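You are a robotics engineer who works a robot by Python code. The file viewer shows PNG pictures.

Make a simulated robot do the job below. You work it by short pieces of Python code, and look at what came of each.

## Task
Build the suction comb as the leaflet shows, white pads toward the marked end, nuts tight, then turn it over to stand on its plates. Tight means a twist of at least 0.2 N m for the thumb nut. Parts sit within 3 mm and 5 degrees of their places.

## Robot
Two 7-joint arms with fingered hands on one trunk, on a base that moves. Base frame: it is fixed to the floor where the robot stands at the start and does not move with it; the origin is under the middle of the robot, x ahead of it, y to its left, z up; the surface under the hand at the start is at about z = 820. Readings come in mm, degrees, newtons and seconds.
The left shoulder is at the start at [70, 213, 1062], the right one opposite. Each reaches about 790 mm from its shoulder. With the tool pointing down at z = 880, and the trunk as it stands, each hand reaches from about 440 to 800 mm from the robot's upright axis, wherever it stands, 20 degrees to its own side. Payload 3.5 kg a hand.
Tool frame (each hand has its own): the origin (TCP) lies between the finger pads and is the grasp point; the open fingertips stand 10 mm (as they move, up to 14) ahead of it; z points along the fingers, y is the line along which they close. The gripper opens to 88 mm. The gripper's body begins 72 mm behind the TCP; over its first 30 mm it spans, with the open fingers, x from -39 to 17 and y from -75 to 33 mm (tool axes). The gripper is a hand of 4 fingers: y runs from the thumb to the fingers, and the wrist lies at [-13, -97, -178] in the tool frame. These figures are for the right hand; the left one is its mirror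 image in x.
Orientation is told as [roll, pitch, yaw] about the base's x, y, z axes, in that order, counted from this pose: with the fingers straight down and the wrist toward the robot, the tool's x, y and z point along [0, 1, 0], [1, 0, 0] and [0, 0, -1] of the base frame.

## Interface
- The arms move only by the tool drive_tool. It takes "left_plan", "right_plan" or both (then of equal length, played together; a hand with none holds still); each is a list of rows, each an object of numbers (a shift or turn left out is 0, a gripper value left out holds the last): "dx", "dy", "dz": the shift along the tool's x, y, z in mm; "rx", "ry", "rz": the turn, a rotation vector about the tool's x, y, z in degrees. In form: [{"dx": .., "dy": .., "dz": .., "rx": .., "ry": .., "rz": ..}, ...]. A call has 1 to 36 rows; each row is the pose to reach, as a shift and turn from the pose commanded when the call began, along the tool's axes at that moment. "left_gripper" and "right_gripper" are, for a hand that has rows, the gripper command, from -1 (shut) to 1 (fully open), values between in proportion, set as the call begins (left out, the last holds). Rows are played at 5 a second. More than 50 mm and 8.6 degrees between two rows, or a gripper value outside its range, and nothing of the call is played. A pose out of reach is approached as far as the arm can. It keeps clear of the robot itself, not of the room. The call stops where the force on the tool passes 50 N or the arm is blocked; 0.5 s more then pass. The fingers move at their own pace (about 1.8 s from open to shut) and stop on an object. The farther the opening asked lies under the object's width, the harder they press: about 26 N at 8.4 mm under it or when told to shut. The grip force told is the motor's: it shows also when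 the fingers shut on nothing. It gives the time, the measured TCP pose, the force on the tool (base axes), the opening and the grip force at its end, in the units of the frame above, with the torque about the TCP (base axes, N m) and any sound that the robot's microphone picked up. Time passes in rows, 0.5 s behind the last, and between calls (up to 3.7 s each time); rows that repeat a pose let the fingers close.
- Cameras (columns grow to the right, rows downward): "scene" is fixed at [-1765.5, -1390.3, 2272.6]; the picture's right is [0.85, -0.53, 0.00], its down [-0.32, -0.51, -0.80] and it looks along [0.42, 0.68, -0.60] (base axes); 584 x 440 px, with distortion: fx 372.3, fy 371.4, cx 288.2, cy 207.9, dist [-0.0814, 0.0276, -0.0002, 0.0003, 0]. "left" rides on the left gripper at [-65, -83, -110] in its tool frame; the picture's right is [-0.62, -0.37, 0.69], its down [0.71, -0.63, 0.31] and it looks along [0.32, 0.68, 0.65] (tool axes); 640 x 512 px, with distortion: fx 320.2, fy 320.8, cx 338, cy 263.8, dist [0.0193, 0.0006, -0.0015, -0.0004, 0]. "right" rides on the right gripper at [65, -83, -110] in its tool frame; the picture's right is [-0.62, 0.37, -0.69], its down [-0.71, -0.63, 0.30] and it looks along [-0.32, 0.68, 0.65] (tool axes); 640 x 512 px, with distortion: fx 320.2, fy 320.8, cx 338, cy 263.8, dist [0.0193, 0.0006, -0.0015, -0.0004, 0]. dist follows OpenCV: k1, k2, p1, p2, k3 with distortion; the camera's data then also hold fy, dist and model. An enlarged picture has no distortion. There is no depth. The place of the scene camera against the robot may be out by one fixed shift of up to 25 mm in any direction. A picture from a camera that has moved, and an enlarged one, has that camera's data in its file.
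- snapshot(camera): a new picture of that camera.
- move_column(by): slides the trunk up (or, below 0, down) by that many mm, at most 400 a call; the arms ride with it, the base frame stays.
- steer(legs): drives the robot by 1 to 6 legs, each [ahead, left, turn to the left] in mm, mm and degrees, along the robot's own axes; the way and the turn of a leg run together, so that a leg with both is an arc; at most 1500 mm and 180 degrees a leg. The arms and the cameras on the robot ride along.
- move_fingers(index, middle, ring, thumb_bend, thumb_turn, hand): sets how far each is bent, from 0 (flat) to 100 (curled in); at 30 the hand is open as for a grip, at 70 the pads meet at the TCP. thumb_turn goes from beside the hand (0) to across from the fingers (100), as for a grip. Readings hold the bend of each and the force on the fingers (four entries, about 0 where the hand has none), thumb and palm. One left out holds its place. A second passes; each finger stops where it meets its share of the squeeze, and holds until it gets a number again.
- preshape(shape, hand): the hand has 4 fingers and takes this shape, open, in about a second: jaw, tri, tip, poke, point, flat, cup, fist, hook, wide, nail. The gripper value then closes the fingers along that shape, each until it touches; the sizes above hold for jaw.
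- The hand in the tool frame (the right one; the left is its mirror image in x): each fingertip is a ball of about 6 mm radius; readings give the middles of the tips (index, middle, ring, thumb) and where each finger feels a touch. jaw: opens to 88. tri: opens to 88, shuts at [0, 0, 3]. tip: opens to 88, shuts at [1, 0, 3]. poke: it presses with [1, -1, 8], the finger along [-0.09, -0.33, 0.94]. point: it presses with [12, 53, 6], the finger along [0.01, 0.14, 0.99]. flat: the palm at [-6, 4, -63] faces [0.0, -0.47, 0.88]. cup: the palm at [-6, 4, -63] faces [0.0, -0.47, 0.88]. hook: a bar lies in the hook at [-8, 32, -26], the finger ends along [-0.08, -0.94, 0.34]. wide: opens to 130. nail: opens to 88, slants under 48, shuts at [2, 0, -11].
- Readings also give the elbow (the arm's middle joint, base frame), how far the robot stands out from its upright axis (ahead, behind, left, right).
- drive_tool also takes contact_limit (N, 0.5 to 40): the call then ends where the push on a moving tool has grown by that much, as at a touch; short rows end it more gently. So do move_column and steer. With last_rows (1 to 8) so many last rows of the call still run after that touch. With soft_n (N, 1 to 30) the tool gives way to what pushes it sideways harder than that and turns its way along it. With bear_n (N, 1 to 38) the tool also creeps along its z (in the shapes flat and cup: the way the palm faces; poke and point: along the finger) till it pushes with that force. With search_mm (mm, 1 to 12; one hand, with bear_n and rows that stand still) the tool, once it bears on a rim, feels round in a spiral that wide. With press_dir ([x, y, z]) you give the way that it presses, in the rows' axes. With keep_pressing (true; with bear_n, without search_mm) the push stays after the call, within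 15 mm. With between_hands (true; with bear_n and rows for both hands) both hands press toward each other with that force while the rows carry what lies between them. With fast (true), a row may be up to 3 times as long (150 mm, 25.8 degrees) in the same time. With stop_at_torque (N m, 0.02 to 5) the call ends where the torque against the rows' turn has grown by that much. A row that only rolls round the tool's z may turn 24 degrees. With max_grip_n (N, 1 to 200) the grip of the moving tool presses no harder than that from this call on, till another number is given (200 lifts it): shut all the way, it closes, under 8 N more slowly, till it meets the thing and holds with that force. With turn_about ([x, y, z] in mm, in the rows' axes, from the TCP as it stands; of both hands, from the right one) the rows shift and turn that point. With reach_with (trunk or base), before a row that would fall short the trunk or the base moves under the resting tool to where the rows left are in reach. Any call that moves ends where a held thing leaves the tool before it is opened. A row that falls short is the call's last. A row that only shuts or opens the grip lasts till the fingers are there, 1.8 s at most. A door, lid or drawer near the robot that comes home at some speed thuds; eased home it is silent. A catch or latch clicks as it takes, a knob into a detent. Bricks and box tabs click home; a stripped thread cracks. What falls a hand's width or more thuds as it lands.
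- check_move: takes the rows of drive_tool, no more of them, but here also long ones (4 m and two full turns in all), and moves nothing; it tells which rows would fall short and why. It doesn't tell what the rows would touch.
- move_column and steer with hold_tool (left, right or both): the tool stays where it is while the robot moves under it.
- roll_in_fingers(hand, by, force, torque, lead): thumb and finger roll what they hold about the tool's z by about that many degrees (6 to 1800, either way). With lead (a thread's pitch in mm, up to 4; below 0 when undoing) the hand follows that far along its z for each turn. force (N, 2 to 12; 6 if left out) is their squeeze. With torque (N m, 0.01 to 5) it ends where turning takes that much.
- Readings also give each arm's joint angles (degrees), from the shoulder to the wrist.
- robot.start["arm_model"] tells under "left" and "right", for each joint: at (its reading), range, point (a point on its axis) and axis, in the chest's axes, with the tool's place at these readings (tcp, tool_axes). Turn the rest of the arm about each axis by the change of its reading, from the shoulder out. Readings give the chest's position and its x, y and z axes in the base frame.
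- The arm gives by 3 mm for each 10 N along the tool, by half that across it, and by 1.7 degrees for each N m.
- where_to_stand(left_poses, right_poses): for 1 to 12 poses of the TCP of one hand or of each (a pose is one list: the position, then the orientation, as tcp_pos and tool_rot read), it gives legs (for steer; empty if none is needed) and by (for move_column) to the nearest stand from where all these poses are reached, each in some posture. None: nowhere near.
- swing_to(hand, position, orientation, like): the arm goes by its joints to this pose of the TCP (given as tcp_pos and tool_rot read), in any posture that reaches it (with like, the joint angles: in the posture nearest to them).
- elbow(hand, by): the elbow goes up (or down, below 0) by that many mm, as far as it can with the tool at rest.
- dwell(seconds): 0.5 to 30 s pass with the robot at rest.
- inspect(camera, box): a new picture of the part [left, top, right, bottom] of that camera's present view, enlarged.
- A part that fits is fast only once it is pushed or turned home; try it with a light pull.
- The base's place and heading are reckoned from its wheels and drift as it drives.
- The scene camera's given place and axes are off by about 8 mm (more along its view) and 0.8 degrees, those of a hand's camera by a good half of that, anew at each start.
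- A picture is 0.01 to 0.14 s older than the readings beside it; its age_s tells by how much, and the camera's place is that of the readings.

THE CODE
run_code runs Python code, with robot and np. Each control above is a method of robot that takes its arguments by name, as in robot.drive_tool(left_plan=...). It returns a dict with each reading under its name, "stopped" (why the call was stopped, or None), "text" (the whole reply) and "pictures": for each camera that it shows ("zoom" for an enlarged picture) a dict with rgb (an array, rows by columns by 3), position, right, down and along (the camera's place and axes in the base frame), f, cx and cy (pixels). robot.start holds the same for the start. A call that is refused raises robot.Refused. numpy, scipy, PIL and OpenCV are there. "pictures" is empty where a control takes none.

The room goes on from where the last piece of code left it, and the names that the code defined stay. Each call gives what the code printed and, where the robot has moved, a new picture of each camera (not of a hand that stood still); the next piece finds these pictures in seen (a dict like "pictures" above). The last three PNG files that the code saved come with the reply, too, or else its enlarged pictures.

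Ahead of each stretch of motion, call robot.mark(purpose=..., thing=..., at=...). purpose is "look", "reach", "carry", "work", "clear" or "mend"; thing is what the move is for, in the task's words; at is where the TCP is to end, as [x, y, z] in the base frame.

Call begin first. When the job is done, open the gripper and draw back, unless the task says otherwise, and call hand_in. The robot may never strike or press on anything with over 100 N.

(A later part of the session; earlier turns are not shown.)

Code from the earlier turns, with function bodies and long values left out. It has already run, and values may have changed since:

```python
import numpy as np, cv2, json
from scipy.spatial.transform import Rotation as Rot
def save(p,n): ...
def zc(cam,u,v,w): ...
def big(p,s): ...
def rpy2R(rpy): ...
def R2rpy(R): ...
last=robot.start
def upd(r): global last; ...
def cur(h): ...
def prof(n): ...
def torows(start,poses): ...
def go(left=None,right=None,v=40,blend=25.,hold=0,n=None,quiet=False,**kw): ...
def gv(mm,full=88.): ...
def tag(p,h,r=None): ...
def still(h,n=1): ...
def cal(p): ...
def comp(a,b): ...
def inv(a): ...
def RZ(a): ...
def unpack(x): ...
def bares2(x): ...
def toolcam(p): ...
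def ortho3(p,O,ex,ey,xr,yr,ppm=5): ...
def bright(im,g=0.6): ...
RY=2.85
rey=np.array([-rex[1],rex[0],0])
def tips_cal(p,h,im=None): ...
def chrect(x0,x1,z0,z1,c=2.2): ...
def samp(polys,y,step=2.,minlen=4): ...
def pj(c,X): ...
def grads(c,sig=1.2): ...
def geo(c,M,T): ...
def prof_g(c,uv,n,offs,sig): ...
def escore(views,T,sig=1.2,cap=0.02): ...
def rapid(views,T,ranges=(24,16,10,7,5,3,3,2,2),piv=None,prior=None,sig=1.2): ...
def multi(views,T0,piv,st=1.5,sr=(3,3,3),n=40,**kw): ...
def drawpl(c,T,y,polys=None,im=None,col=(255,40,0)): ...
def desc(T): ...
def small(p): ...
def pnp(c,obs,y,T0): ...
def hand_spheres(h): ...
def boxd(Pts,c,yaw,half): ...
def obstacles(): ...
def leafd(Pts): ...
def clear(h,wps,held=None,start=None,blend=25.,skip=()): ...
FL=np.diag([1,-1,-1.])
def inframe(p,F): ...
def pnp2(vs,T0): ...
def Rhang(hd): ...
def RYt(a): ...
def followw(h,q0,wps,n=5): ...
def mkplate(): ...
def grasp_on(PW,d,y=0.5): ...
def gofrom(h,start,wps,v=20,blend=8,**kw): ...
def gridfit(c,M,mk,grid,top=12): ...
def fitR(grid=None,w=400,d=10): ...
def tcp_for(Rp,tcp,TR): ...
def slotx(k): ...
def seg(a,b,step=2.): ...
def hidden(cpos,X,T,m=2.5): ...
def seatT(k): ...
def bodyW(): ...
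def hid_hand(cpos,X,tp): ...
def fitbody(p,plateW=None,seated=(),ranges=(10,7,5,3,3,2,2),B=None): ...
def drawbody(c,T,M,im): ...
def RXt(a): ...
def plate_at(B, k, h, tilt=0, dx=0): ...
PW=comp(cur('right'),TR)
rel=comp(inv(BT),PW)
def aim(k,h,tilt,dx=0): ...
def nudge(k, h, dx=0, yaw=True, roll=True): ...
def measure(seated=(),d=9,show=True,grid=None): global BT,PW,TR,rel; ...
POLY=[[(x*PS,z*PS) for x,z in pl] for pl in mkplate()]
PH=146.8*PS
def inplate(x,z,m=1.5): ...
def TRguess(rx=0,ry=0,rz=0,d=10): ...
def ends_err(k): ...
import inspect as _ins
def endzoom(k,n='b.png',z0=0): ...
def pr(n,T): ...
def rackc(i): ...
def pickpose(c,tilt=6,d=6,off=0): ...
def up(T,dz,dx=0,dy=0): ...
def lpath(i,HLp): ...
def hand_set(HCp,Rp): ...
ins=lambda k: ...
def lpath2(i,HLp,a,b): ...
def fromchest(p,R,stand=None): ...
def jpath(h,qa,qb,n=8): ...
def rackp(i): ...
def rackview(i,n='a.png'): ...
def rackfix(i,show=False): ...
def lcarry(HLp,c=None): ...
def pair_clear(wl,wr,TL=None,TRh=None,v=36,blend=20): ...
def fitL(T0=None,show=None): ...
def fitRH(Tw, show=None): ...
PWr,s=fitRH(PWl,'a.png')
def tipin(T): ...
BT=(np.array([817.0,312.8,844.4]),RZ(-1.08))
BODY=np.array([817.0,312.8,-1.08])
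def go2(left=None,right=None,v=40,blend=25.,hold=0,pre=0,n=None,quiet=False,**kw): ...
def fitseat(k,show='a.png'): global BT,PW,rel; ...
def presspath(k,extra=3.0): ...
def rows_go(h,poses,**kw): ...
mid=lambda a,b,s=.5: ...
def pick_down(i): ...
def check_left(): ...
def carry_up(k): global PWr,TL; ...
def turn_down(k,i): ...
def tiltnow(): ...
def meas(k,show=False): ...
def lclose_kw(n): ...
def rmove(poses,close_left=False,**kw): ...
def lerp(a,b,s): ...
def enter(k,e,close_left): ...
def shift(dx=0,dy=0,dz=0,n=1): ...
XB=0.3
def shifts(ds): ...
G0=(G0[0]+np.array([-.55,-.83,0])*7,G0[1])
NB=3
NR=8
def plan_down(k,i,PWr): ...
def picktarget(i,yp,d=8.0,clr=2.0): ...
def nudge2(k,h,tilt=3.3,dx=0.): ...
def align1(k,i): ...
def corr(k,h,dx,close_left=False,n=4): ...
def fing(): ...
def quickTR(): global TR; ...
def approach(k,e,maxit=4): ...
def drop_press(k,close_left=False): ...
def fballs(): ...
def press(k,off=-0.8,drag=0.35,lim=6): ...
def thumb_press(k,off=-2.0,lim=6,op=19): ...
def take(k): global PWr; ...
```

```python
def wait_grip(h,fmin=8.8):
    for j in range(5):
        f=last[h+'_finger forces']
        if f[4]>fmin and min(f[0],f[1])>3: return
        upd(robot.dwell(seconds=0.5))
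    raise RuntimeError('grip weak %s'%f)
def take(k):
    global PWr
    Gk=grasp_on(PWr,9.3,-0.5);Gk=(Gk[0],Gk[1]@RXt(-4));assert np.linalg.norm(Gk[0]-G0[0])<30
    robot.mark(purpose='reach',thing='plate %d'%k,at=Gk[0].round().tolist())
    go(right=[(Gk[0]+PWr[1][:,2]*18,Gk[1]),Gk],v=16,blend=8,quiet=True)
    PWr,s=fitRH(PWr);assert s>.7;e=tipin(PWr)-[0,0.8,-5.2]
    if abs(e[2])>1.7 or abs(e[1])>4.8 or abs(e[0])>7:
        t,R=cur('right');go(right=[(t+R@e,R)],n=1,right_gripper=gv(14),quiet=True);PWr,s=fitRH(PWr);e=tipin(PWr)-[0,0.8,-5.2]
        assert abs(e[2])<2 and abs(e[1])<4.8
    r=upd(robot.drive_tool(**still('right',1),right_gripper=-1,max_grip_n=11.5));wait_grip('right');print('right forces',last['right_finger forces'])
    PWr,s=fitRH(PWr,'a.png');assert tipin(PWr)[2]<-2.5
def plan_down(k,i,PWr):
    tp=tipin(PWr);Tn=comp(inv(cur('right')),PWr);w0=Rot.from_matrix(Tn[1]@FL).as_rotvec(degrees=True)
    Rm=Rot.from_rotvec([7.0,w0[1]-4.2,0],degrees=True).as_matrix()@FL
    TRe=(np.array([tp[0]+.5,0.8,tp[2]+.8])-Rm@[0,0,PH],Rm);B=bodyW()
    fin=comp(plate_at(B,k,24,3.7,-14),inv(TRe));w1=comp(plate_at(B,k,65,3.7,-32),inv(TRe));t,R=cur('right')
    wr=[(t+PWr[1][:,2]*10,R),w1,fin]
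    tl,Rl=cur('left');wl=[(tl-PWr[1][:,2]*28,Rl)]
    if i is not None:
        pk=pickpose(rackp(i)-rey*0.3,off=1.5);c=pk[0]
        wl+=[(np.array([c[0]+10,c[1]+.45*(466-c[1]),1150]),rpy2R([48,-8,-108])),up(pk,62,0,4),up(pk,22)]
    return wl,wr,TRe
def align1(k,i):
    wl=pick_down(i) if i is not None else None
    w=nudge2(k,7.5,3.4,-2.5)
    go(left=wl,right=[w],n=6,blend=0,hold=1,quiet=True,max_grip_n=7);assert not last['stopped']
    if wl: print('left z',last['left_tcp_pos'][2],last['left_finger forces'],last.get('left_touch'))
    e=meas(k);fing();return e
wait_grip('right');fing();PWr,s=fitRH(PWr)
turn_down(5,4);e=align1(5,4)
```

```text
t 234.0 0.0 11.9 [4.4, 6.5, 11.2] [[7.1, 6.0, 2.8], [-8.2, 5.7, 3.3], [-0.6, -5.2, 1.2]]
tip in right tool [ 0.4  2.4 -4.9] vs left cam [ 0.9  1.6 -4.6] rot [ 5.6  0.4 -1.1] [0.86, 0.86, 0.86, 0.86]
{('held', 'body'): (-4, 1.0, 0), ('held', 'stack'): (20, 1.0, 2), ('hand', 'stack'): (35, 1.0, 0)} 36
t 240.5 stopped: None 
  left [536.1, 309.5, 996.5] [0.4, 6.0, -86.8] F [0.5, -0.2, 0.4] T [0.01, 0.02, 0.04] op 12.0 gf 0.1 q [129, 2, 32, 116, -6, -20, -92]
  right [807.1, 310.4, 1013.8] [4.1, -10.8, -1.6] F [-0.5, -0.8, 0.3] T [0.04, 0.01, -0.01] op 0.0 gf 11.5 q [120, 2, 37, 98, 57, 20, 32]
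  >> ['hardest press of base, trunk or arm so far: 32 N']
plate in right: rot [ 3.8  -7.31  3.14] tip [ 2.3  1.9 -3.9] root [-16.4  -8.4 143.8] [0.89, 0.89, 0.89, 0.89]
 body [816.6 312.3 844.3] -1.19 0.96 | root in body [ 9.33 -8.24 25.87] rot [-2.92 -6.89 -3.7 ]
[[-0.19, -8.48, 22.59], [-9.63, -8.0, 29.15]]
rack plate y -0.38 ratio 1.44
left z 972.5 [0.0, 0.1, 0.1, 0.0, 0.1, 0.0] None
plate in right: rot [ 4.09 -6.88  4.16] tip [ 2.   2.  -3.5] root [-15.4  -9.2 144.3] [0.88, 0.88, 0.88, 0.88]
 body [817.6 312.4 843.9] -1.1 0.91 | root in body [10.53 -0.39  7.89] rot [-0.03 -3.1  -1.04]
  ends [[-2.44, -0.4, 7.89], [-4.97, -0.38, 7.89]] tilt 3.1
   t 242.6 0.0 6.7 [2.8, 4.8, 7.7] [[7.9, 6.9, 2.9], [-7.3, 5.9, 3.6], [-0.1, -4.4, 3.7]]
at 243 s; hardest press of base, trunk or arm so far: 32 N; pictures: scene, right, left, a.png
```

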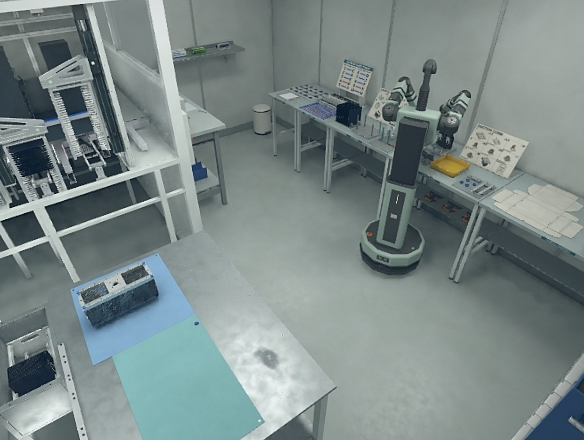

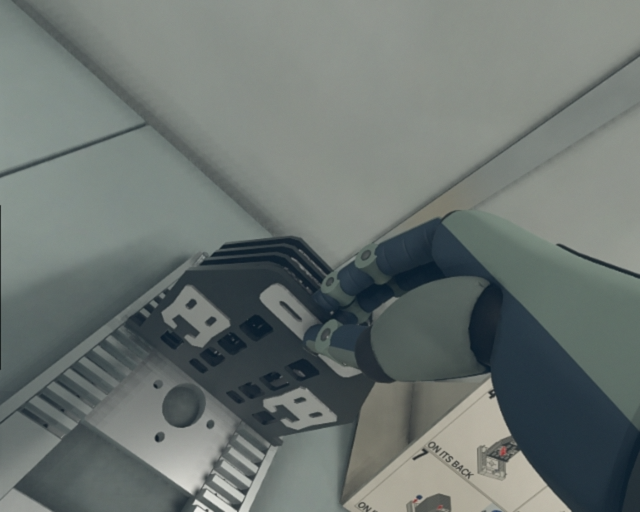

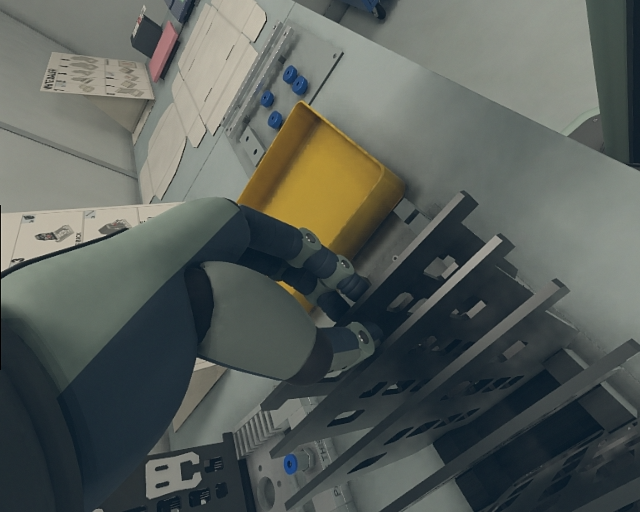

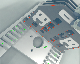

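```python
e=approach(5,e);fing();endzoom(5)
z=tag(big(zc('right',255,270,150),1.5),'right');c=cal(z);im=bright(z['rgb']).copy()
for k in(1,2,3,4): drawpl(c,comp(BT,seatT(k)),1.6,im=im,polys=POLY[:1])
save(im,'a.png')
```

```text
plate in right: rot [ 4.14 -7.16  4.18] tip [ 2.   2.  -3.4] root [-16.1  -9.4 144.2] [0.9, 0.9, 0.9, 0.9]
 body [817.  312.4 844.8] -1.1 0.91 | root in body [12.62  0.14  2.04] rot [-0.11 -2.95  0.26]
  ends [[-1.93, 0.14, 1.9], [-1.31, 0.14, 2.18]] tilt 2.95
plate in right: rot [ 4.   -6.9   4.18] tip [ 2.   2.  -3.5] root [-15.5  -9.1 144.3] [0.9, 0.9, 0.9, 0.9]
 body [817.5 313.4 844.7] -1.09 0.9 | root in body [15.    1.42  2.32] rot [ 0.26 -3.07 -0.24]
  ends [[1.05, 1.42, 2.65], [0.47, 1.42, 1.99]] tilt 3.07
plate in right: rot [ 4.05 -7.89  5.72] tip [ 2.7  1.8 -4.2] root [-17.2  -9.7 143.2] [0.89, 0.89, 0.89, 0.89]
 body [816.8 311.8 844.4] -0.93 0.9 | root in body [13.35  0.28 -1.07] rot [-0.62 -2.98 -1.29]
  ends [[0.71, 0.26, -1.79], [-2.48, 0.31, -0.35]] tilt 2.98
   t 245.8 0.0 6.8 [3.1, 4.8, 7.7] [[7.9, 6.9, 2.9], [-7.3, 5.9, 3.6], [0.9, -5.0, 2.9]]
at 246 s; hardest press of base, trunk or arm so far: 32 N; pictures: scene, right, b.png, a.png
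```

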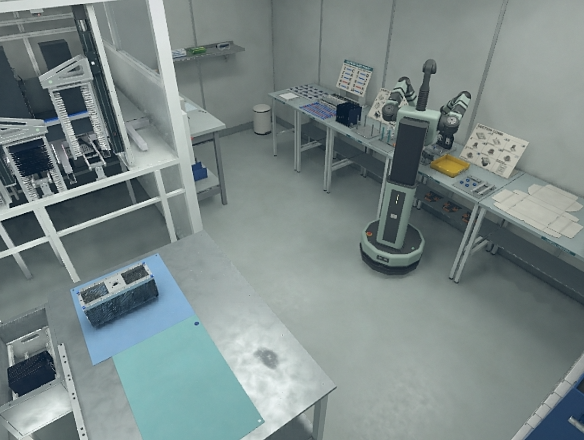

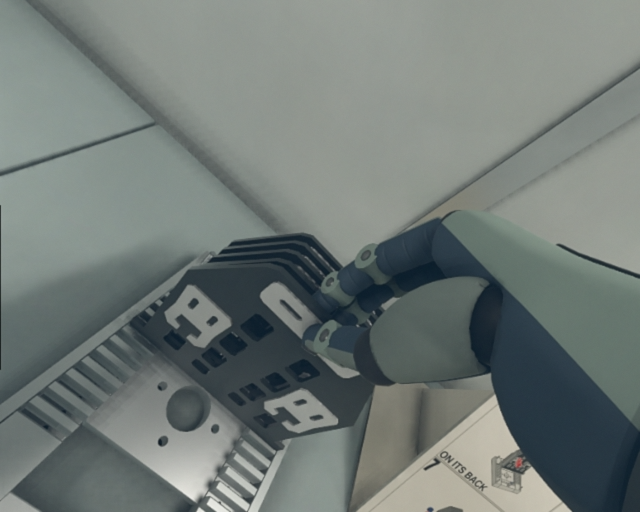

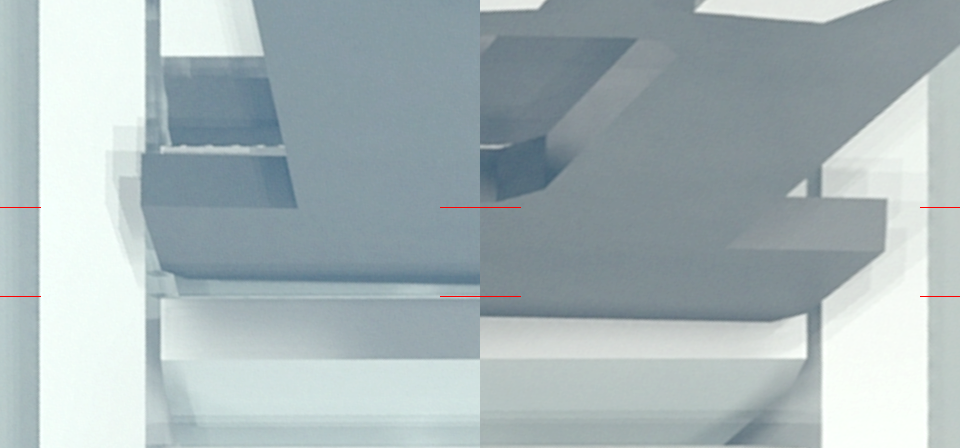

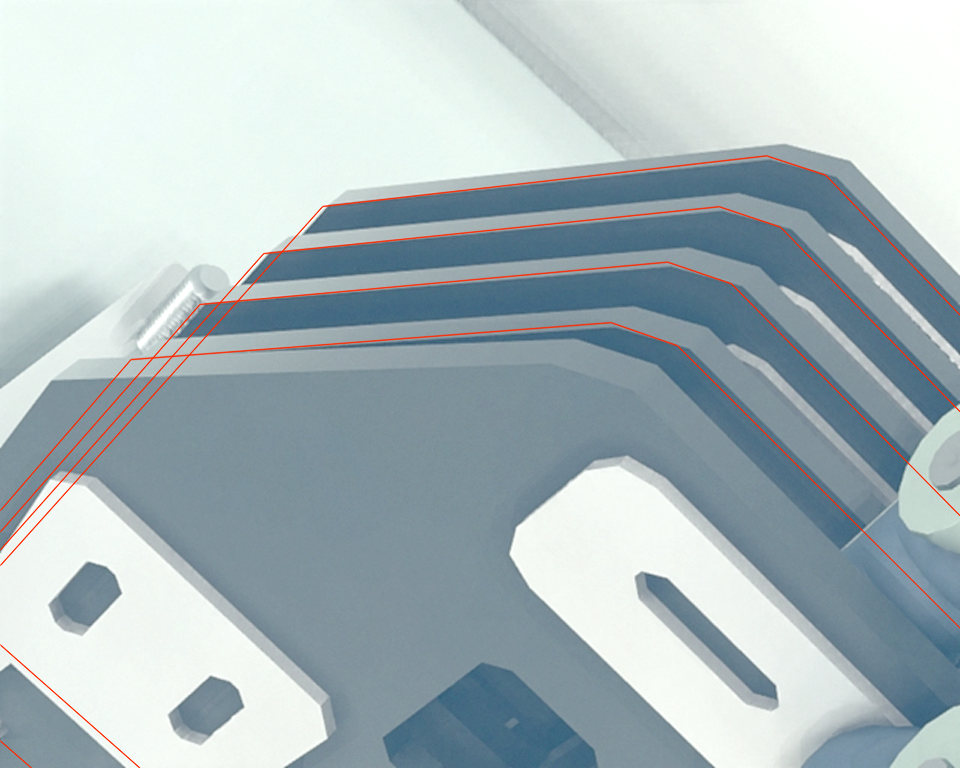

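```python
robot.mark(purpose='mend',thing='plate 5',at=cur('right')[0].round().tolist())
def pivot(k,sg,dyaw,dz,dx=0):
    t,R=cur('right');pv=BT[0]+BT[1]@[slotx(k),sg*60,0];dR=RZ(dyaw);return (pv+dR@(t-pv)+BT[1]@[dx,0,dz],dR@R)
rmove([pivot(5,1,0,2.0),pivot(5,1,0.7,2.2)]);e=meas(5);fing()
```

```text
plate in right: rot [ 4.42 -7.06  5.82] tip [ 2.4  1.7 -3.8] root [-15.3 -10.6 143.8] [0.89, 0.89, 0.89, 0.89]
 body [817.6 313.2 844.8] -1.06 0.89 | root in body [12.97  0.22 -0.57] rot [ 0.08 -2.46 -0.8 ]
  ends [[-0.29, 0.22, -0.45], [-2.24, 0.23, -0.69]] tilt 2.46
   t 246.5 0.0 6.6 [2.8, 4.4, 7.3] [[7.9, 6.9, 2.9], [-7.3, 5.9, 3.6], [0.9, -5.0, 2.9]]
at 247 s; hardest press of base, trunk or arm so far: 32 N; pictures: scene, a.png
```

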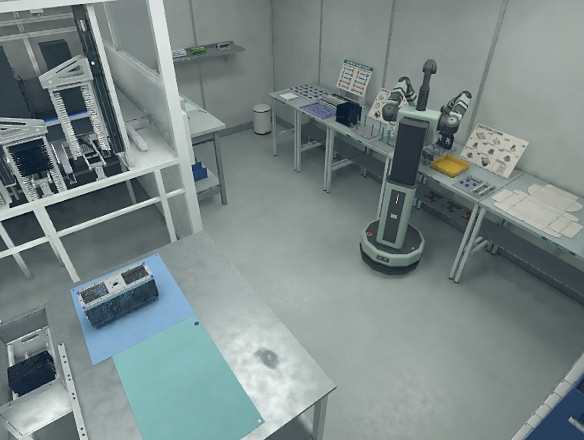

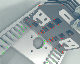

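```python
rmove([pivot(5,1,0.2,1.4),pivot(5,1,0.6,1.7,0.5)]);e=meas(5);fing()
```

```text
plate in right: rot [ 3.49 -7.63  5.03] tip [ 2.1  1.3 -3.5] root [-17.3  -8.6 144.1] [0.9, 0.9, 0.9, 0.9]
 body [817.2 312.5 844.4] -1.05 0.93 | root in body [17.3  -3.51  1.42] rot [-0.81 -3.8   0.35]
  ends [[2.67, -3.52, 0.41], [3.45, -3.5, 2.43]] tilt 3.8
   t 247.2 0.0 6.8 [2.4, 4.3, 6.7] [[8.3, 6.0, 2.6], [-7.3, 5.9, 3.6], [-0.4, -6.1, 3.0]]
at 247 s; hardest press of base, trunk or arm so far: 32 N; pictures: scene, a.png
```

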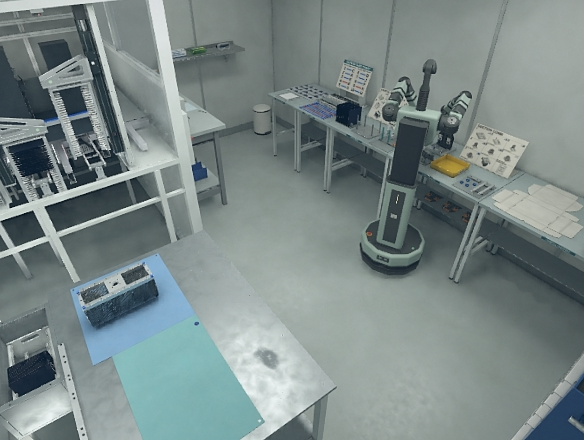

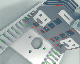

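```python
def approach(k,e,maxit=5):
    for it in range(maxit+1):
        ex=e[:,0]-XB
        if np.abs(ex).max()<0.85 and abs(e[:,1].mean())<2.0 and e[:,2].max()<4.2 and abs(e[0,2]-e[1,2])<1.6 and 2<tiltnow()<5.0: break
        assert it<maxit and e[:,2].min()>0.0
        fine=np.abs(ex).max()<2.6 and abs(e[:,1].mean())<2.0 and e[:,2].max()<4.2 and abs(e[0,2]-e[1,2])<1.6 and 2<tiltnow()<5.0
        c0=cur('right')
        if fine:
            dy=(ex[0]-ex[1])/140*57.3;dy=dy if abs(dy)>.25 else 0;pv=PW[0];dR=RZ(dy);dz=-min(0.5,max(0,e[:,2].min()-1.0))
            w=(pv+dR@(c0[0]-pv)+BT[1]@[-ex.mean(),0,dz],dR@c0[1]);rmove([lerp(c0,w,.6),w])
        else:
            h=2.6 if rel[0][2]>3 else 2.4;w=nudge2(k,h,tiltnow() if 2.4<tiltnow()<4.6 else 3.5,XB);l=max(0,1.2-e[:,2].min())
            rmove([lerp(up(c0,l),w,s) for s in prof(4)])
        e=meas(k)
    d=rel[0][2]+2.6;shifts([(0,0,-d*s) for s in(.3,.65,1)]);e=meas(k);return e
e=approach(5,e);fing();endzoom(5)
```

```text
plate in right: rot [ 4.15 -7.24  4.85] tip [ 2.   1.5 -3.4] root [-16.3 -10.1 144.2] [0.89, 0.89, 0.89, 0.89]
 body [817.8 312.7 844.9] -1.1 0.9 | root in body [12.6   2.61  2.22] rot [ 0.6  -3.05  0.65]
  ends [[-2.45, 2.6, 2.92], [-0.82, 2.62, 1.51]] tilt 3.05
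plate in right: rot [ 3.75 -7.03  4.83] tip [ 2.   1.4 -3.4] root [-15.8  -9.1 144.3] [0.89, 0.89, 0.89, 0.89]
 body [816.  312.4 844.5] -1.19 0.91 | root in body [15.42 -0.98  2.15] rot [ 0.21 -3.49 -0.31]
  ends [[1.54, -0.98, 2.42], [0.81, -0.97, 1.89]] tilt 3.49
plate in right: rot [ 3.85 -7.18  4.81] tip [ 2.   1.4 -3.4] root [-16.2  -9.3 144.3] [0.9, 0.9, 0.9, 0.9]
 body [817.7 313.2 845.1] -1.03 0.9 | root in body [13.97 -0.28  1.  ] rot [-0.02 -3.59  0.23]
  ends [[-0.55, -0.28, 0.96], [0.01, -0.28, 1.04]] tilt 3.59
plate in right: rot [ 4.39 -7.35  6.29] tip [ 2.1  1.8 -3.4] root [-16.3 -10.6 144.1] [0.9, 0.9, 0.9, 0.9]
 body [817.6 313.6 844.5] -1.09 0.9 | root in body [14.   -1.03  1.91] rot [-0.12 -2.96 -1.26]
  ends [[1.3, -1.04, 1.8], [-1.78, -1.01, 2.02]] tilt 2.96
plate in right: rot [ 3.45 -7.59  6.35] tip [ 2.2  1.7 -3.4] root [-17.   -8.3 144.2] [0.88, 0.88, 0.88, 0.88]
 body [817.2 312.8 844.3] -0.9 0.92 | root in body [17.57 -1.01  1.7 ] rot [-0.22 -3.61 -0.47]
  ends [[3.91, -1.01, 1.44], [2.75, -1.0, 1.95]] tilt 3.61
Traceback (most recent call last):
  File "code154", line 16, in <module>
    e=approach(5,e);fing();endzoom(5)
  File "code154", line 5, in approach
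    assert it<maxit and e[:,2].min()>0.0
           ^^^^^^^^^^^^^^^^^^^^^^^^^^^^^
AssertionError
at 251 s; hardest press of base, trunk or arm so far: 32 N; pictures: scene, a.png
```

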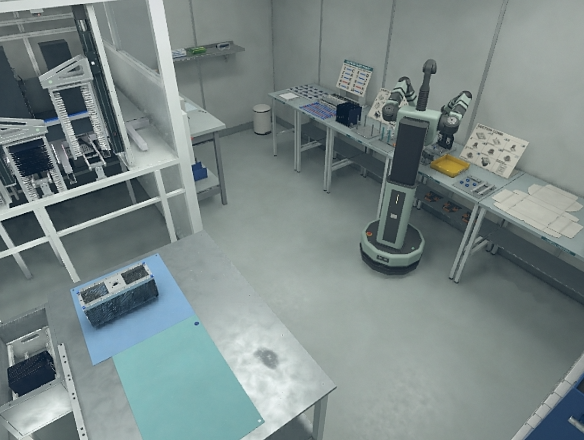

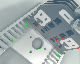

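```python
e=meas(5)
for j in range(3):
    upd(robot.dwell(seconds=0.5));e=meas(5);fing()
```

```text
plate in right: rot [ 3.45 -7.6   6.35] tip [ 2.2  1.7 -3.4] root [-17.   -8.3 144.2] [0.88, 0.88, 0.88, 0.88]
 body [817.2 312.8 844.4] -0.9 0.92 | root in body [17.58 -1.02  1.67] rot [-0.22 -3.62 -0.47]
  ends [[3.92, -1.02, 1.41], [2.76, -1.02, 1.93]] tilt 3.62
plate in right: rot [ 3.75 -7.55  6.35] tip [ 2.2  1.8 -3.4] root [-16.8  -9.  144.2] [0.89, 0.89, 0.89, 0.89]
 body [817.1 312.7 844.3] -1.0 0.92 | root in body [16.85 -0.85  1.69] rot [-0.19 -3.32 -0.34]
  ends [[3.03, -0.85, 1.47], [2.18, -0.84, 1.91]] tilt 3.32
   t 251.9 0.0 7.1 [2.5, 4.6, 7.3] [[8.5, 7.8, 3.0], [-7.3, 5.9, 3.6], [-0.4, -6.1, 3.0]]
plate in right: rot [ 3.92 -7.53  6.35] tip [ 2.2  1.8 -3.4] root [-16.8  -9.5 144.2] [0.89, 0.89, 0.89, 0.89]
 body [817.1 312.7 844.4] -1.0 0.92 | root in body [16.39 -0.92  1.46] rot [-0.18 -3.15 -0.34]
  ends [[2.58, -0.92, 1.26], [1.73, -0.91, 1.67]] tilt 3.15
   t 252.4 0.0 7.5 [2.7, 4.6, 7.3] [[8.5, 7.8, 3.0], [-7.3, 5.9, 3.6], [-0.4, -6.1, 3.0]]
plate in right: rot [ 3.81 -7.9   6.88] tip [ 2.2  1.6 -3.3] root [-17.7  -9.5 144.1] [0.9, 0.9, 0.9, 0.9]
 body [817.1 312.8 844.4] -1.0 0.92 | root in body [16.44 -1.81  1.43] rot [-0.51 -3.25 -0.9 ]
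  ends [[3.31, -1.82, 0.84], [1.08, -1.8, 2.02]] tilt 3.25
   t 252.9 0.0 7.1 [2.4, 4.4, 7.0] [[8.5, 7.8, 3.0], [-7.3, 5.9, 3.6], [-0.4, -6.1, 3.0]]
at 253 s; hardest press of base, trunk or arm so far: 32 N; pictures: scene, a.png
```

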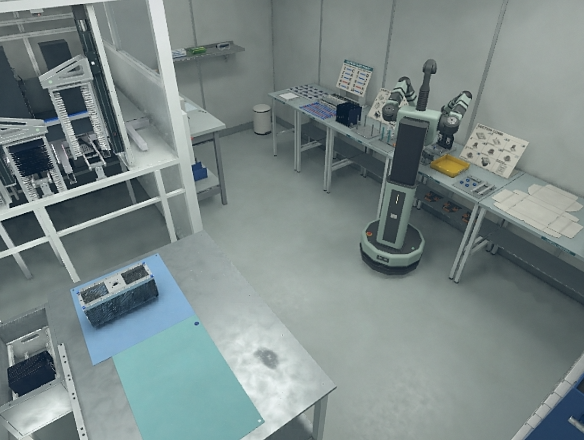

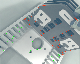

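```python
def approach(k,e,maxit=4):
    for it in range(maxit+1):
        ex=e[:,0]-XB;ok2=abs(e[:,1].mean())<2.1 and e[:,2].max()<4.4 and abs(e[0,2]-e[1,2])<1.7 and 2<tiltnow()<5.0
        if np.abs(ex).max()<0.92 and ok2: break
        assert it<maxit and e[:,2].min()>0.0
        c0=cur('right')
        if np.abs(ex).max()<2.4 and ok2:
            dy=(ex[0]-ex[1])/140*57.3;dy=dy if abs(dy)>.2 else 0;pv=PW[0];dR=RZ(dy);dz=float(np.clip(1.7-e[:,2].min(),-0.6,0.6))
            w=(pv+dR@(c0[0]-pv)+BT[1]@[-ex.mean(),0,dz],dR@c0[1]);ps=[lerp(c0,w,s) for s in(.33,.67,1)]
        else:
            w=nudge2(k,2.7,tiltnow() if 2.4<tiltnow()<4.6 else 3.5,XB);l=max(0,1.2-e[:,2].min());ps=[lerp(up(c0,l),w,s) for s in prof(5)]
        rmove(ps+[w]*2);e=meas(k)
    d=rel[0][2]+2.6;shifts([(0,0,-d*s) for s in(.3,.65,1)]);e=meas(k);return e
e=approach(5,ends_err(5));fing();endzoom(5)
```

```text
plate in right: rot [ 2.93 -8.6   7.59] tip [ 2.2  1.4 -3.3] root [-19.5  -7.6 144.1] [0.9, 0.9, 0.9, 0.9]
 body [816.4 312.5 844.2] -1.15 0.93 | root in body [15.77 -2.36  2.32] rot [-0.77 -4.27 -0.92]
  ends [[2.68, -2.38, 1.42], [0.37, -2.35, 3.21]] tilt 4.27
plate in right: rot [ 3.03 -8.26  6.88] tip [ 2.   1.6 -3.3] root [-18.9  -7.5 144.2] [0.9, 0.9, 0.9, 0.9]
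 body [816.5 313.3 845. ] -1.07 0.9 | root in body [14.48  1.92  2.49] rot [ 0.52 -3.85  0.92]
  ends [[-0.91, 1.91, 3.09], [1.38, 1.93, 1.89]] tilt 3.85
plate in right: rot [ 3.16 -8.48  6.88] tip [ 2.   1.6 -3.3] root [-19.4  -7.8 144. ] [0.9, 0.9, 0.9, 0.9]
 body [816.5 313.3 844.9] -1.05 0.9 | root in body [13.61  1.13  2.27] rot [ 0.23 -3.55 -0.1 ]
  ends [[-0.52, 1.13, 2.55], [-0.74, 1.13, 1.98]] tilt 3.55
plate in right: rot [ 2.93 -8.49  6.89] tip [ 2.   1.6 -3.3] root [-19.6  -7.3 144.1] [0.91, 0.91, 0.91, 0.91]
 body [816.7 313.1 845. ] -1.06 0.91 | root in body [14.34  0.86  2.11] rot [ 0.15 -3.88 -0.13]
  ends [[0.25, 0.86, 2.3], [-0.05, 0.86, 1.92]] tilt 3.88
plate in right: rot [ 2.98 -8.32  6.84] tip [ 1.9  1.6 -3.4] root [-19.2  -7.4 144. ] [0.9, 0.9, 0.9, 0.9]
 body [816.9 312.3 844.3] -1.07 0.91 | root in body [15.58  1.32 -2.47] rot [ 0.3  -3.86 -0.05]
  ends [[1.39, 1.32, -2.1], [1.3, 1.32, -2.84]] tilt 3.86
   t 258.9 0.0 6.6 [2.8, 4.7, 7.5] [[8.5, 7.8, 3.0], [-7.3, 5.3, 3.6], [-0.4, -6.1, 3.0]]
at 259 s; hardest press of base, trunk or arm so far: 32 N; pictures: scene, right, a.png, b.png
```

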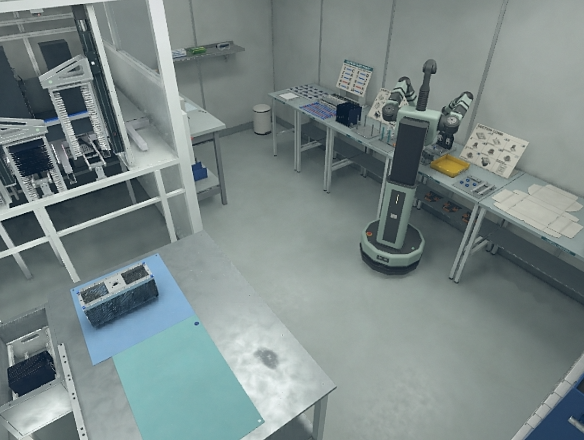

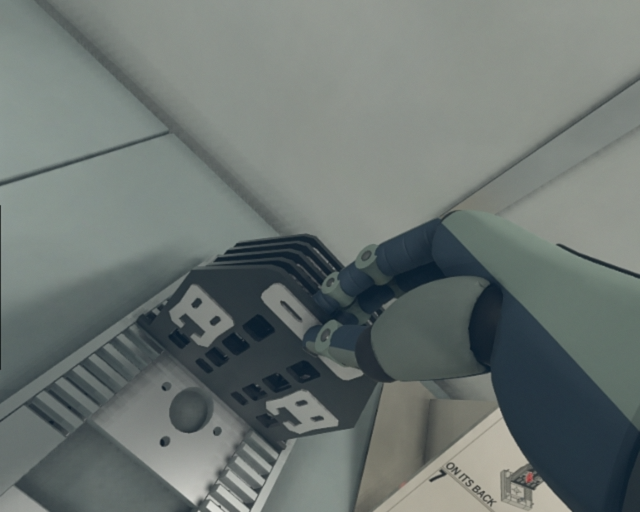

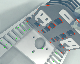

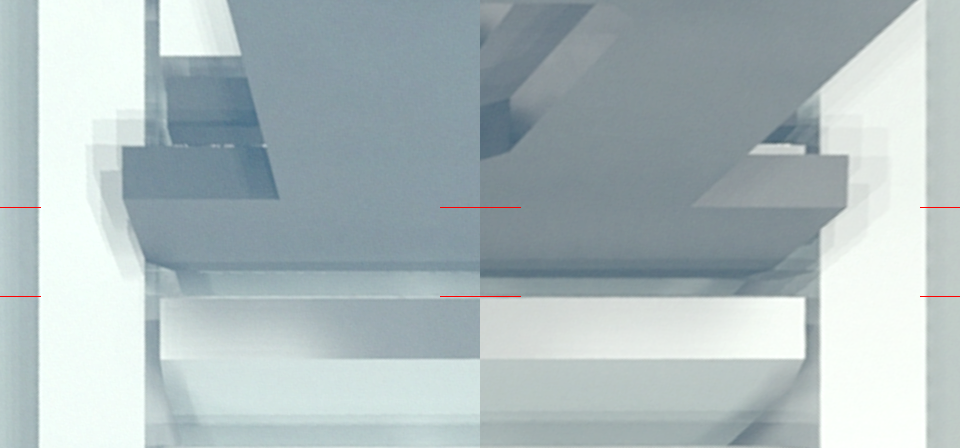

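```python
XB=0.45
def drop_press(k,close_left=False):
    assert ends_err(k)[:,2].max()<-1.2
    t,R=cur('right');th=np.array([0.3,-9.6,2.0]);t0=t+R@th
    rp=R2rpy(R);R1=rpy2R([rp[0]*.6,min(rp[1],-12),rp[2]*.6])
    top=BT[0]+BT[1]@[slotx(k)+6.3,0,PH-11.3];top=top+BT[1][:,1]*(t0[1]-top[1])
    s0=np.array([t0[0]+1,t0[1],top[2]+3.6]);s1=top+[-1.6-4.8-0.5,0,3.6];mk=lambda p,R_:(p-R_@th,R_)
    ps=[(t,R),(t,R),mk(s0,lerp((t,R),(t,R1),.6)[1]),mk((s0+s1)/2,R1),mk(s1,R1)]
    robot.mark(purpose='work',thing='plate %d'%k,at=ps[-1][0].round().tolist())
    pl={'right_plan':torows((t,R),ps)}
    if close_left: pl.update(**still('left',len(ps)),left_gripper=-1)
    r=upd(robot.drive_tool(**pl,right_gripper=gv(8),max_grip_n=11.5));print('release',r['stopped'],r.get('heard'),r.get('right_touch'),r['right_opening'],r['right_wrist_force'])
    snap='heard' in r;assert r['right_opening']>6
    h,tl=fitseat(k,'a.png');assert h<-8.5 and abs(rel[0][0]-slotx(k))<1.6 and (snap or tl<-1.3)
    if not snap: snap=thumb_press(k)
    h,tl=fitseat(k);assert snap and h<-11.8
    return h
drop_press(5,True);check_left()
```

```text
release None None [None, [-10.7, 7.2, 8.6], None, [-1.6, -6.1, 5.5]] 6.4 [-1.7, 1.0, 0.8]
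seat 5 dx 0.51 y -0.47 h -11.09 rot [0.59 2.25 0.05] 0.88 0.95 body [815.8 312.5 844.7] -1.17
t 263.2 stopped: stopped in row 7 (right hand): the force on the tool changed by as much as was asked; the commanded pose now lies on the row's line, as far along as the tool got HEARD snap
  right [849.6, 311.1, 995.4] [4.9, -12.1, 3.5] F [-2.3, 0.4, 2.5] T [0.0, 0.07, -0.04] op 18.6 gf 0.1 q [116, 6, 33, 91, 46, 24, 19]
  >> ['hardest press of base, trunk or arm so far: 32 N']
[None, None, None, [-1.8, -18.9, 9.0]] [0.0, 0.0, 0.0, 0.0, 4.6, 0.0]
seat 5 dx 0.33 y -0.19 h -12.22 rot [0.11 1.41 0.09] 0.89 0.94 body [817.2 312.6 844.6] -1.17
left forces [5.8, 4.4, 0.0, 0.0, 10.0, 0.0] op 0.2
at 263 s; hardest press of base, trunk or arm so far: 32 N; pictures: scene, right, left, a.png
```

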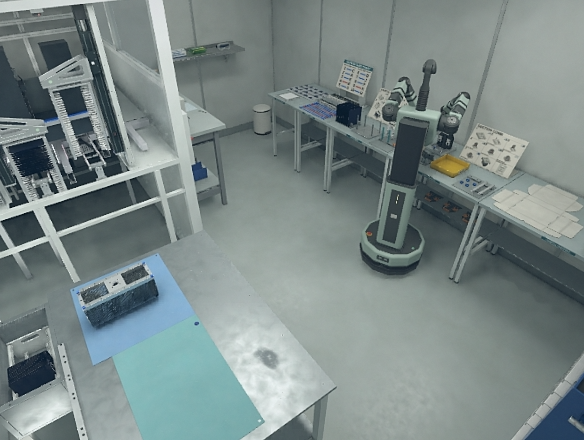

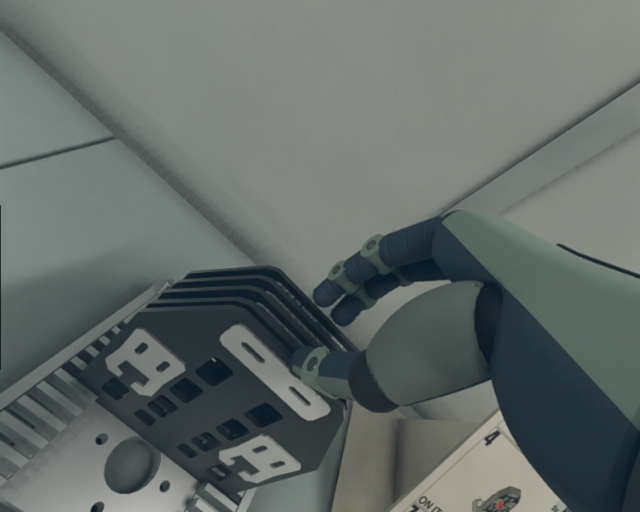

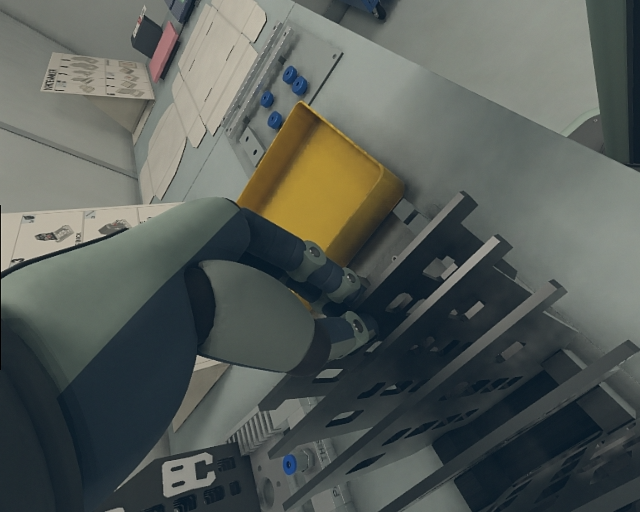

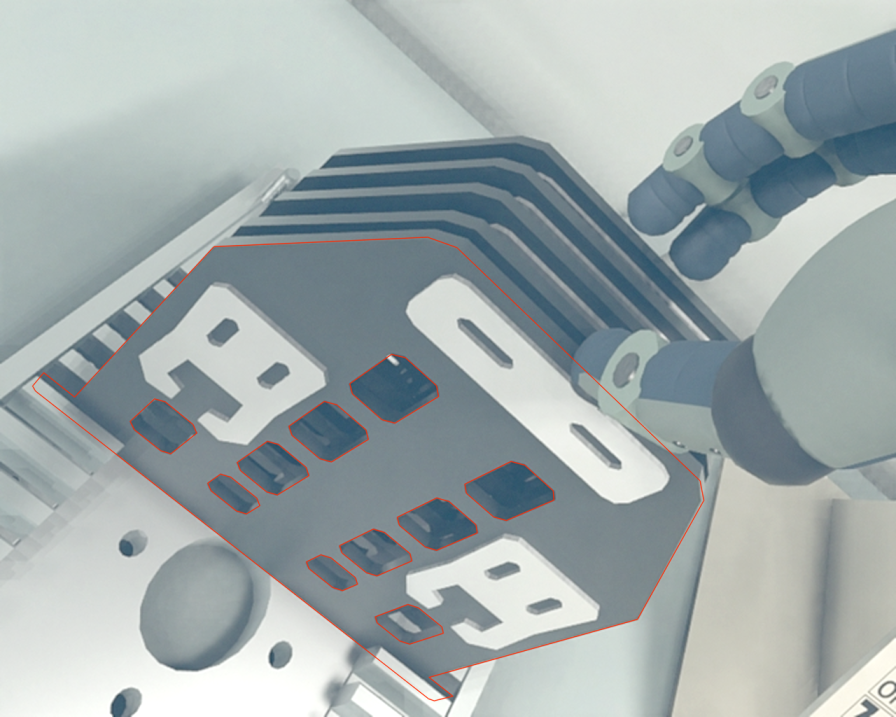

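```python
_src=_ins.getsource(drop_press).replace('min(rp[1],-12)','min(rp[1],-13)').replace('top[2]+3.6','top[2]+4.1').replace('[-1.6-4.8-0.5,0,3.6]','[-1.6-4.4-0.5,0,4.1]')
exec(_src)
def align1(k,i):
    wl=pick_down(i) if i is not None else None
    w=nudge2(k,6.0,3.4,-1.5)
    go(left=wl,right=[w],n=6,blend=0,hold=3,quiet=True,max_grip_n=7);assert not last['stopped']
    if wl: print('left z',last['left_tcp_pos'][2],last['left_finger forces'],last.get('left_touch'))
    e=meas(k);fing();return e
def cycle(k):
    global NB,NR
    NB=k-1;NR=12-k;i=k-1 if k<12 else None
    carry_up(k);take(k);turn_down(k,i);e=align1(k,i);e=approach(k,e);fing();endzoom(k);return e
def obstacles():
    ob=[('tray',(609,70,843),5,(113,103,23)),('body',(BODY[0],BODY[1],845),BODY[2],(105,81,25)),('posts',(600,600,885),4,(110,60,65)),('table',(700,200,720),4,(340,1200,100))]
    if NR>0:
        cc=rackc(10)-rey*21.87*(NR-1)/2;ob.append(('rack',(cc[0],cc[1],900),RY,(73,21.9*(NR-1)/2+2,80)))
    ob.append(('rackbase',(536,346,843),RY,(52,140,23)))
    if NB>0:
        cc=np.array([BODY[0],BODY[1],0])+RZ(BODY[2])@[52.3-9.5*(NB-1)/2,0,0];ob.append(('stack',(cc[0],cc[1],908),BODY[2],(9.5*(NB-1)/2+2,62,73)))
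    return ob
e=cycle(6)
```

```text
pair 27
left forces [5.3, 4.9, 0.0, 0.0, 10.4, 0.0] op 0.2
plate in left: rot [10.9 -8.7  1. ] root [ 2.1  1.8 -5.3] tip [-20.1 -26.5 139.5] [0.88, 0.88, 0.88, 0.88]
tip in right tool [13.4 -0.4 45.9] vs left cam [13.5 -1.4 45. ] rot [ 3.7 -3.6 -5.8] [0.91, 0.91, 0.91, 0.91]
tip in right tool [ 2.3 -1.3 -5.9] vs left cam [ 1.9 -0.5 -8.3] rot [ 3.7 -0.2  0. ] [0.85, 0.85, 0.85, 0.85]
right forces [5.3, 5.0, 0.0, 0.0, 10.2, 0.1]
tip in right tool [ 1.6  1.4 -6. ] vs left cam [ 2.  -1.  -5.8] rot [ 4.6 -0.   0.5] [0.85, 0.85, 0.85, 0.85]
{('held', 'body'): (-4, 1.0, 0), ('held', 'stack'): (20, 1.0, 2), ('hand', 'stack'): (32, 1.0, 0)} 35
t 279.5 stopped: None 
  left [538.8, 329.9, 995.4] [-0.1, 6.0, -86.8] F [-0.2, -0.5, 0.2] T [-0.01, -0.01, -0.03] op 11.8 gf 0.1 q [128, 6, 32, 115, -2, -23, -96]
  right [801.4, 310.6, 1011.4] [4.4, -10.7, -1.3] F [0.6, 0.2, 0.0] T [-0.03, -0.03, -0.03] op 0.0 gf 12.1 q [122, -1, 33, 100, 54, 19, 36]
  >> ['hardest press of base, trunk or arm so far: 32 N']
plate in right: rot [ 5.22 -4.77  0.09] tip [ 2.   1.4 -5.3] root [-10.4 -12.2 142.7] [0.9, 0.9, 0.9, 0.9]
 body [817.2 313.4 843.9] -1.03 0.94 | root in body [-1.13 -2.49 24.68] rot [-0.4  -5.5  -0.19]
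[[-5.61, -2.49, 24.2], [-6.13, -2.49, 25.16]]
rack plate y 0.5 ratio 1.41
left z 972.8 [0.1, 0.1, 0.0, 0.0, 0.1, 0.0] None
plate in right: rot [ 6.03 -3.99 -0.31] tip [ 2.2  1.6 -5. ] root [ -8.2 -14.1 143. ] [0.87, 0.87, 0.87, 0.87]
 body [816.6 312.4 846.2] -1.06 0.94 | root in body [1.88 1.94 8.19] rot [ 0.58 -3.22  0.65]
  ends [[-3.68, 1.93, 8.88], [-2.04, 1.94, 7.5]] tilt 3.22
   t 281.4 0.0 6.7 [2.9, 3.9, 7.0] [[7.2, 6.7, 5.3], [-7.0, 5.2, 3.8], [0.2, -5.6, 2.8]]
plate in right: rot [ 6.52 -5.47  0.54] tip [ 2.4  1.7 -4.8] root [-11.7 -15.3 142.8] [0.89, 0.89, 0.89, 0.89]
 body [817.2 313.9 843.9] -0.96 0.94 | root in body [ 2.98 -3.28  2.01] rot [-1.25 -2.3  -0.74]
  ends [[-0.83, -3.3, 0.5], [-2.69, -3.26, 3.53]] tilt 2.3
plate in right: rot [ 6.31 -4.88  0.63] tip [ 2.5  1.6 -4.6] root [-10.1 -14.9 143.1] [0.89, 0.89, 0.89, 0.89]
 body [817.1 313.8 844.1] -0.97 0.91 | root in body [5.94 0.47 2.13] rot [ 0.36 -3.61 -0.34]
  ends [[1.6, 0.47, 2.58], [0.79, 0.47, 1.68]] tilt 3.61
plate in right: rot [ 6.56 -4.94  0.63] tip [ 2.5  1.6 -4.6] root [-10.2 -15.5 143.1] [0.88, 0.87, 0.87, 0.87]
 body [817.3 313.4 842.3] -1.1 0.92 | root in body [3.76 0.54 2.05] rot [ 0.39 -3.15  0.21]
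  ends [[-1.26, 0.54, 2.52], [-0.72, 0.54, 1.58]] tilt 3.15
plate in right: rot [ 5.84 -4.98  0.65] tip [ 2.5  1.5 -4.6] root [-10.4 -13.8 143.2] [0.89, 0.89, 0.89, 0.89]
 body [817.  312.9 844.1] -1.1 0.92 | root in body [ 7.13 -0.35  1.67] rot [ 0.18 -3.98  0.13]
  ends [[2.22, -0.35, 1.88], [2.55, -0.35, 1.45]] tilt 3.98
Traceback (most recent call last):
  File "code158", line 21, in <module>
    e=cycle(6)
  File "code158", line 12, in cycle
    carry_up(k);take(k);turn_down(k,i);e=align1(k,i);e=approach(k,e);fing();endzoom(k);return e
                                                       ~~~~~~~~^^^^^
  File "code156", line 5, in approach
    assert it<maxit and e[:,2].min()>0.0
           ^^^^^^^^^^^^^^^^^^^^^^^^^^^^^
AssertionError
at 287 s; hardest press of base, trunk or arm so far: 32 N; pictures: scene, right, left, a.png
```

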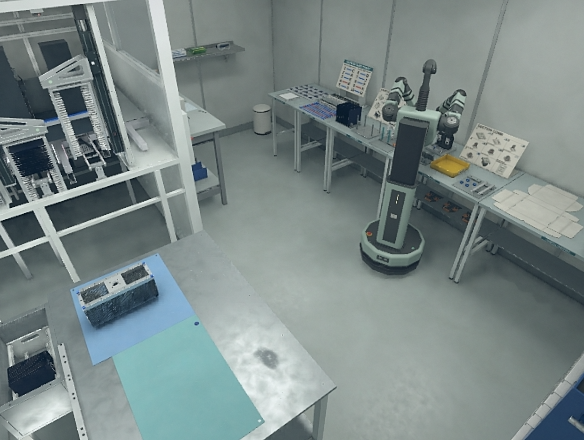

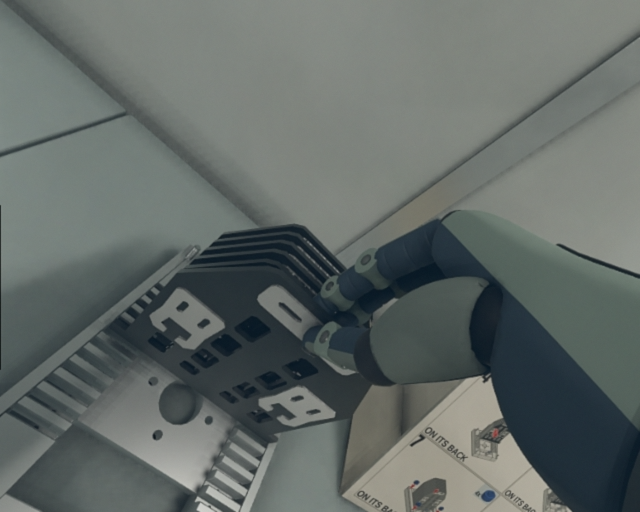

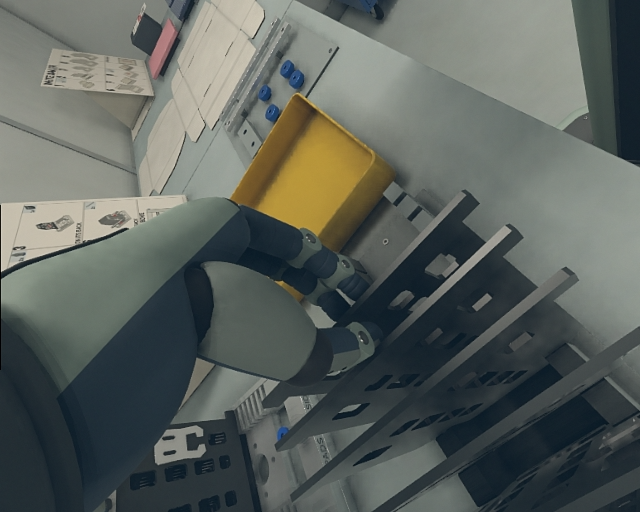

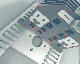

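```python
S=[];t0=last['time_s'];w,s=quickTR();S.append((0,*w));tt=0
for d in(.5,.5,.6,.7,.5,.6):
    r=upd(robot.dwell(seconds=d));w,s=quickTR();S.append((r['time_s']-t0,*w))
S=np.array(S);print(S.round(2));fing()
save(np.zeros((8,8,3),np.uint8),'a.png')
```

```text
[[ 0.    5.84 -4.98  0.65]
 [ 0.5   6.01 -4.94  0.65]
 [ 1.    7.28 -4.07  0.21]
 [ 1.7   7.   -4.22  0.27]
 [ 2.4   7.11 -4.2   0.26]
 [ 2.9   7.09 -4.21  0.26]
 [ 3.5   7.08 -4.19  0.14]]
   t 290.1 0.0 6.3 [3.3, 3.3, 7.0] [[7.8, 6.2, 4.4], [-7.6, 4.8, 4.0], [-1.5, -6.6, 3.8]]
at 290 s; hardest press of base, trunk or arm so far: 32 N; pictures: scene, a.png
```

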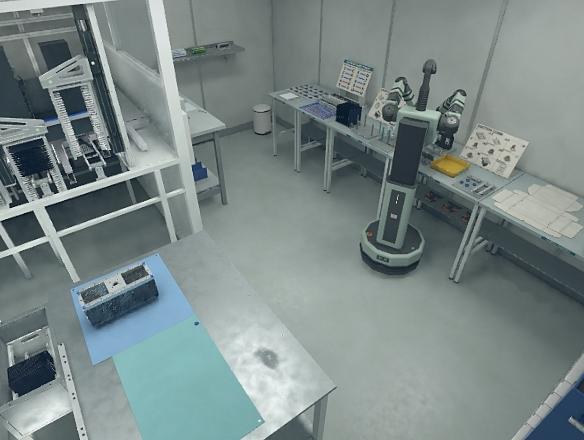

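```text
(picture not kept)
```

```python
def approach(k,e,maxit=4):
    for it in range(maxit+1):
        ex=e[:,0]-XB;ok2=abs(e[:,1].mean())<2.2 and e[:,2].max()<4.6 and abs(e[0,2]-e[1,2])<1.9 and 1.9<tiltnow()<5.0
        if ex.max()<0.95 and ex.min()>-1.1 and ok2: break
        assert it<maxit and e[:,2].min()>0.0
        c0=cur('right')
        if np.abs(ex).max()<2.6 and ok2:
            dy=(ex[0]-ex[1])/140*57.3;dy=dy*.85 if abs(dy)>.2 else 0;pv=PW[0];dR=RZ(dy);dz=float(np.clip(1.7-e[:,2].min(),-0.6,0.6))
            w=(pv+dR@(c0[0]-pv)+BT[1]@[-0.7*ex.mean(),0,dz],dR@c0[1]);ps=[lerp(c0,w,s) for s in prof(4)]
        else:
            w=nudge2(k,2.7,tiltnow() if 2.3<tiltnow()<4.6 else 3.5,XB);l=max(0,1.2-e[:,2].min());ps=[lerp(up(c0,l),w,s) for s in prof(6)]
        rmove(ps+[w]*3);e=meas(k)
    d=rel[0][2]+2.6;shifts([(0,0,-d*s) for s in(.3,.65,1)]);e=meas(k);return e
e=approach(6,meas(6));fing();endzoom(6)
```

```text
plate in right: rot [ 7.08 -4.19  0.14] tip [ 2.1  2.  -4.6] root [ -8.8 -16.4 143.1] [0.88, 0.88, 0.88, 0.88]
 body [817.  312.7 844.1] -0.99 0.92 | root in body [4.42 1.26 1.54] rot [ 0.83 -2.77  0.73]
  ends [[-1.23, 1.25, 2.53], [0.59, 1.28, 0.55]] tilt 2.77
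plate in right: rot [ 7.59 -4.14 -0.73] tip [ 1.8  1.9 -4.8] root [ -9.  -17.8 142.7] [0.88, 0.88, 0.88, 0.88]
 body [816.8 312.7 844.4] -1.04 0.93 | root in body [4.58 2.45 3.45] rot [ 0.57 -2.49  0.64]
  ends [[-0.96, 2.45, 4.12], [0.63, 2.46, 2.77]] tilt 2.49
plate in right: rot [ 6.99 -4.18  0.31] tip [ 2.2  1.7 -4.6] root [ -8.6 -16.5 143.1] [0.89, 0.89, 0.89, 0.89]
 body [818.3 313.3 843.8] -1.09 0.94 | root in body [ 6.11 -0.48  2.77] rot [-0.2  -3.21 -0.9 ]
  ends [[2.47, -0.49, 2.55], [0.26, -0.47, 2.98]] tilt 3.21
plate in right: rot [ 7.16 -4.2   0.32] tip [ 2.2  1.7 -4.6] root [ -8.7 -16.9 143. ] [0.88, 0.88, 0.88, 0.88]
 body [817.2 312.8 843.7] -1.09 0.93 | root in body [ 5.29 -0.19  1.9 ] rot [-0.18 -2.88 -0.39]
  ends [[1.03, -0.19, 1.69], [0.06, -0.19, 2.12]] tilt 2.88
plate in right: rot [ 7.18 -4.17  0.3 ] tip [ 2.2  1.7 -4.6] root [ -8.6 -17.  143. ] [0.88, 0.88, 0.88, 0.88]
 body [817.1 312.8 843.8] -1.1 0.91 | root in body [ 4.99 -0.55 -2.44] rot [-0.17 -2.86 -0.36]
  ends [[0.69, -0.55, -2.63], [-0.2, -0.55, -2.25]] tilt 2.86
   t 296.4 0.0 6.9 [3.3, 3.6, 6.7] [[6.9, 5.5, 3.8], [-7.6, 4.8, 4.0], [0.0, -6.5, 3.5]]
at 296 s; hardest press of base, trunk or arm so far: 32 N; pictures: scene, right, a.png, b.png
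```

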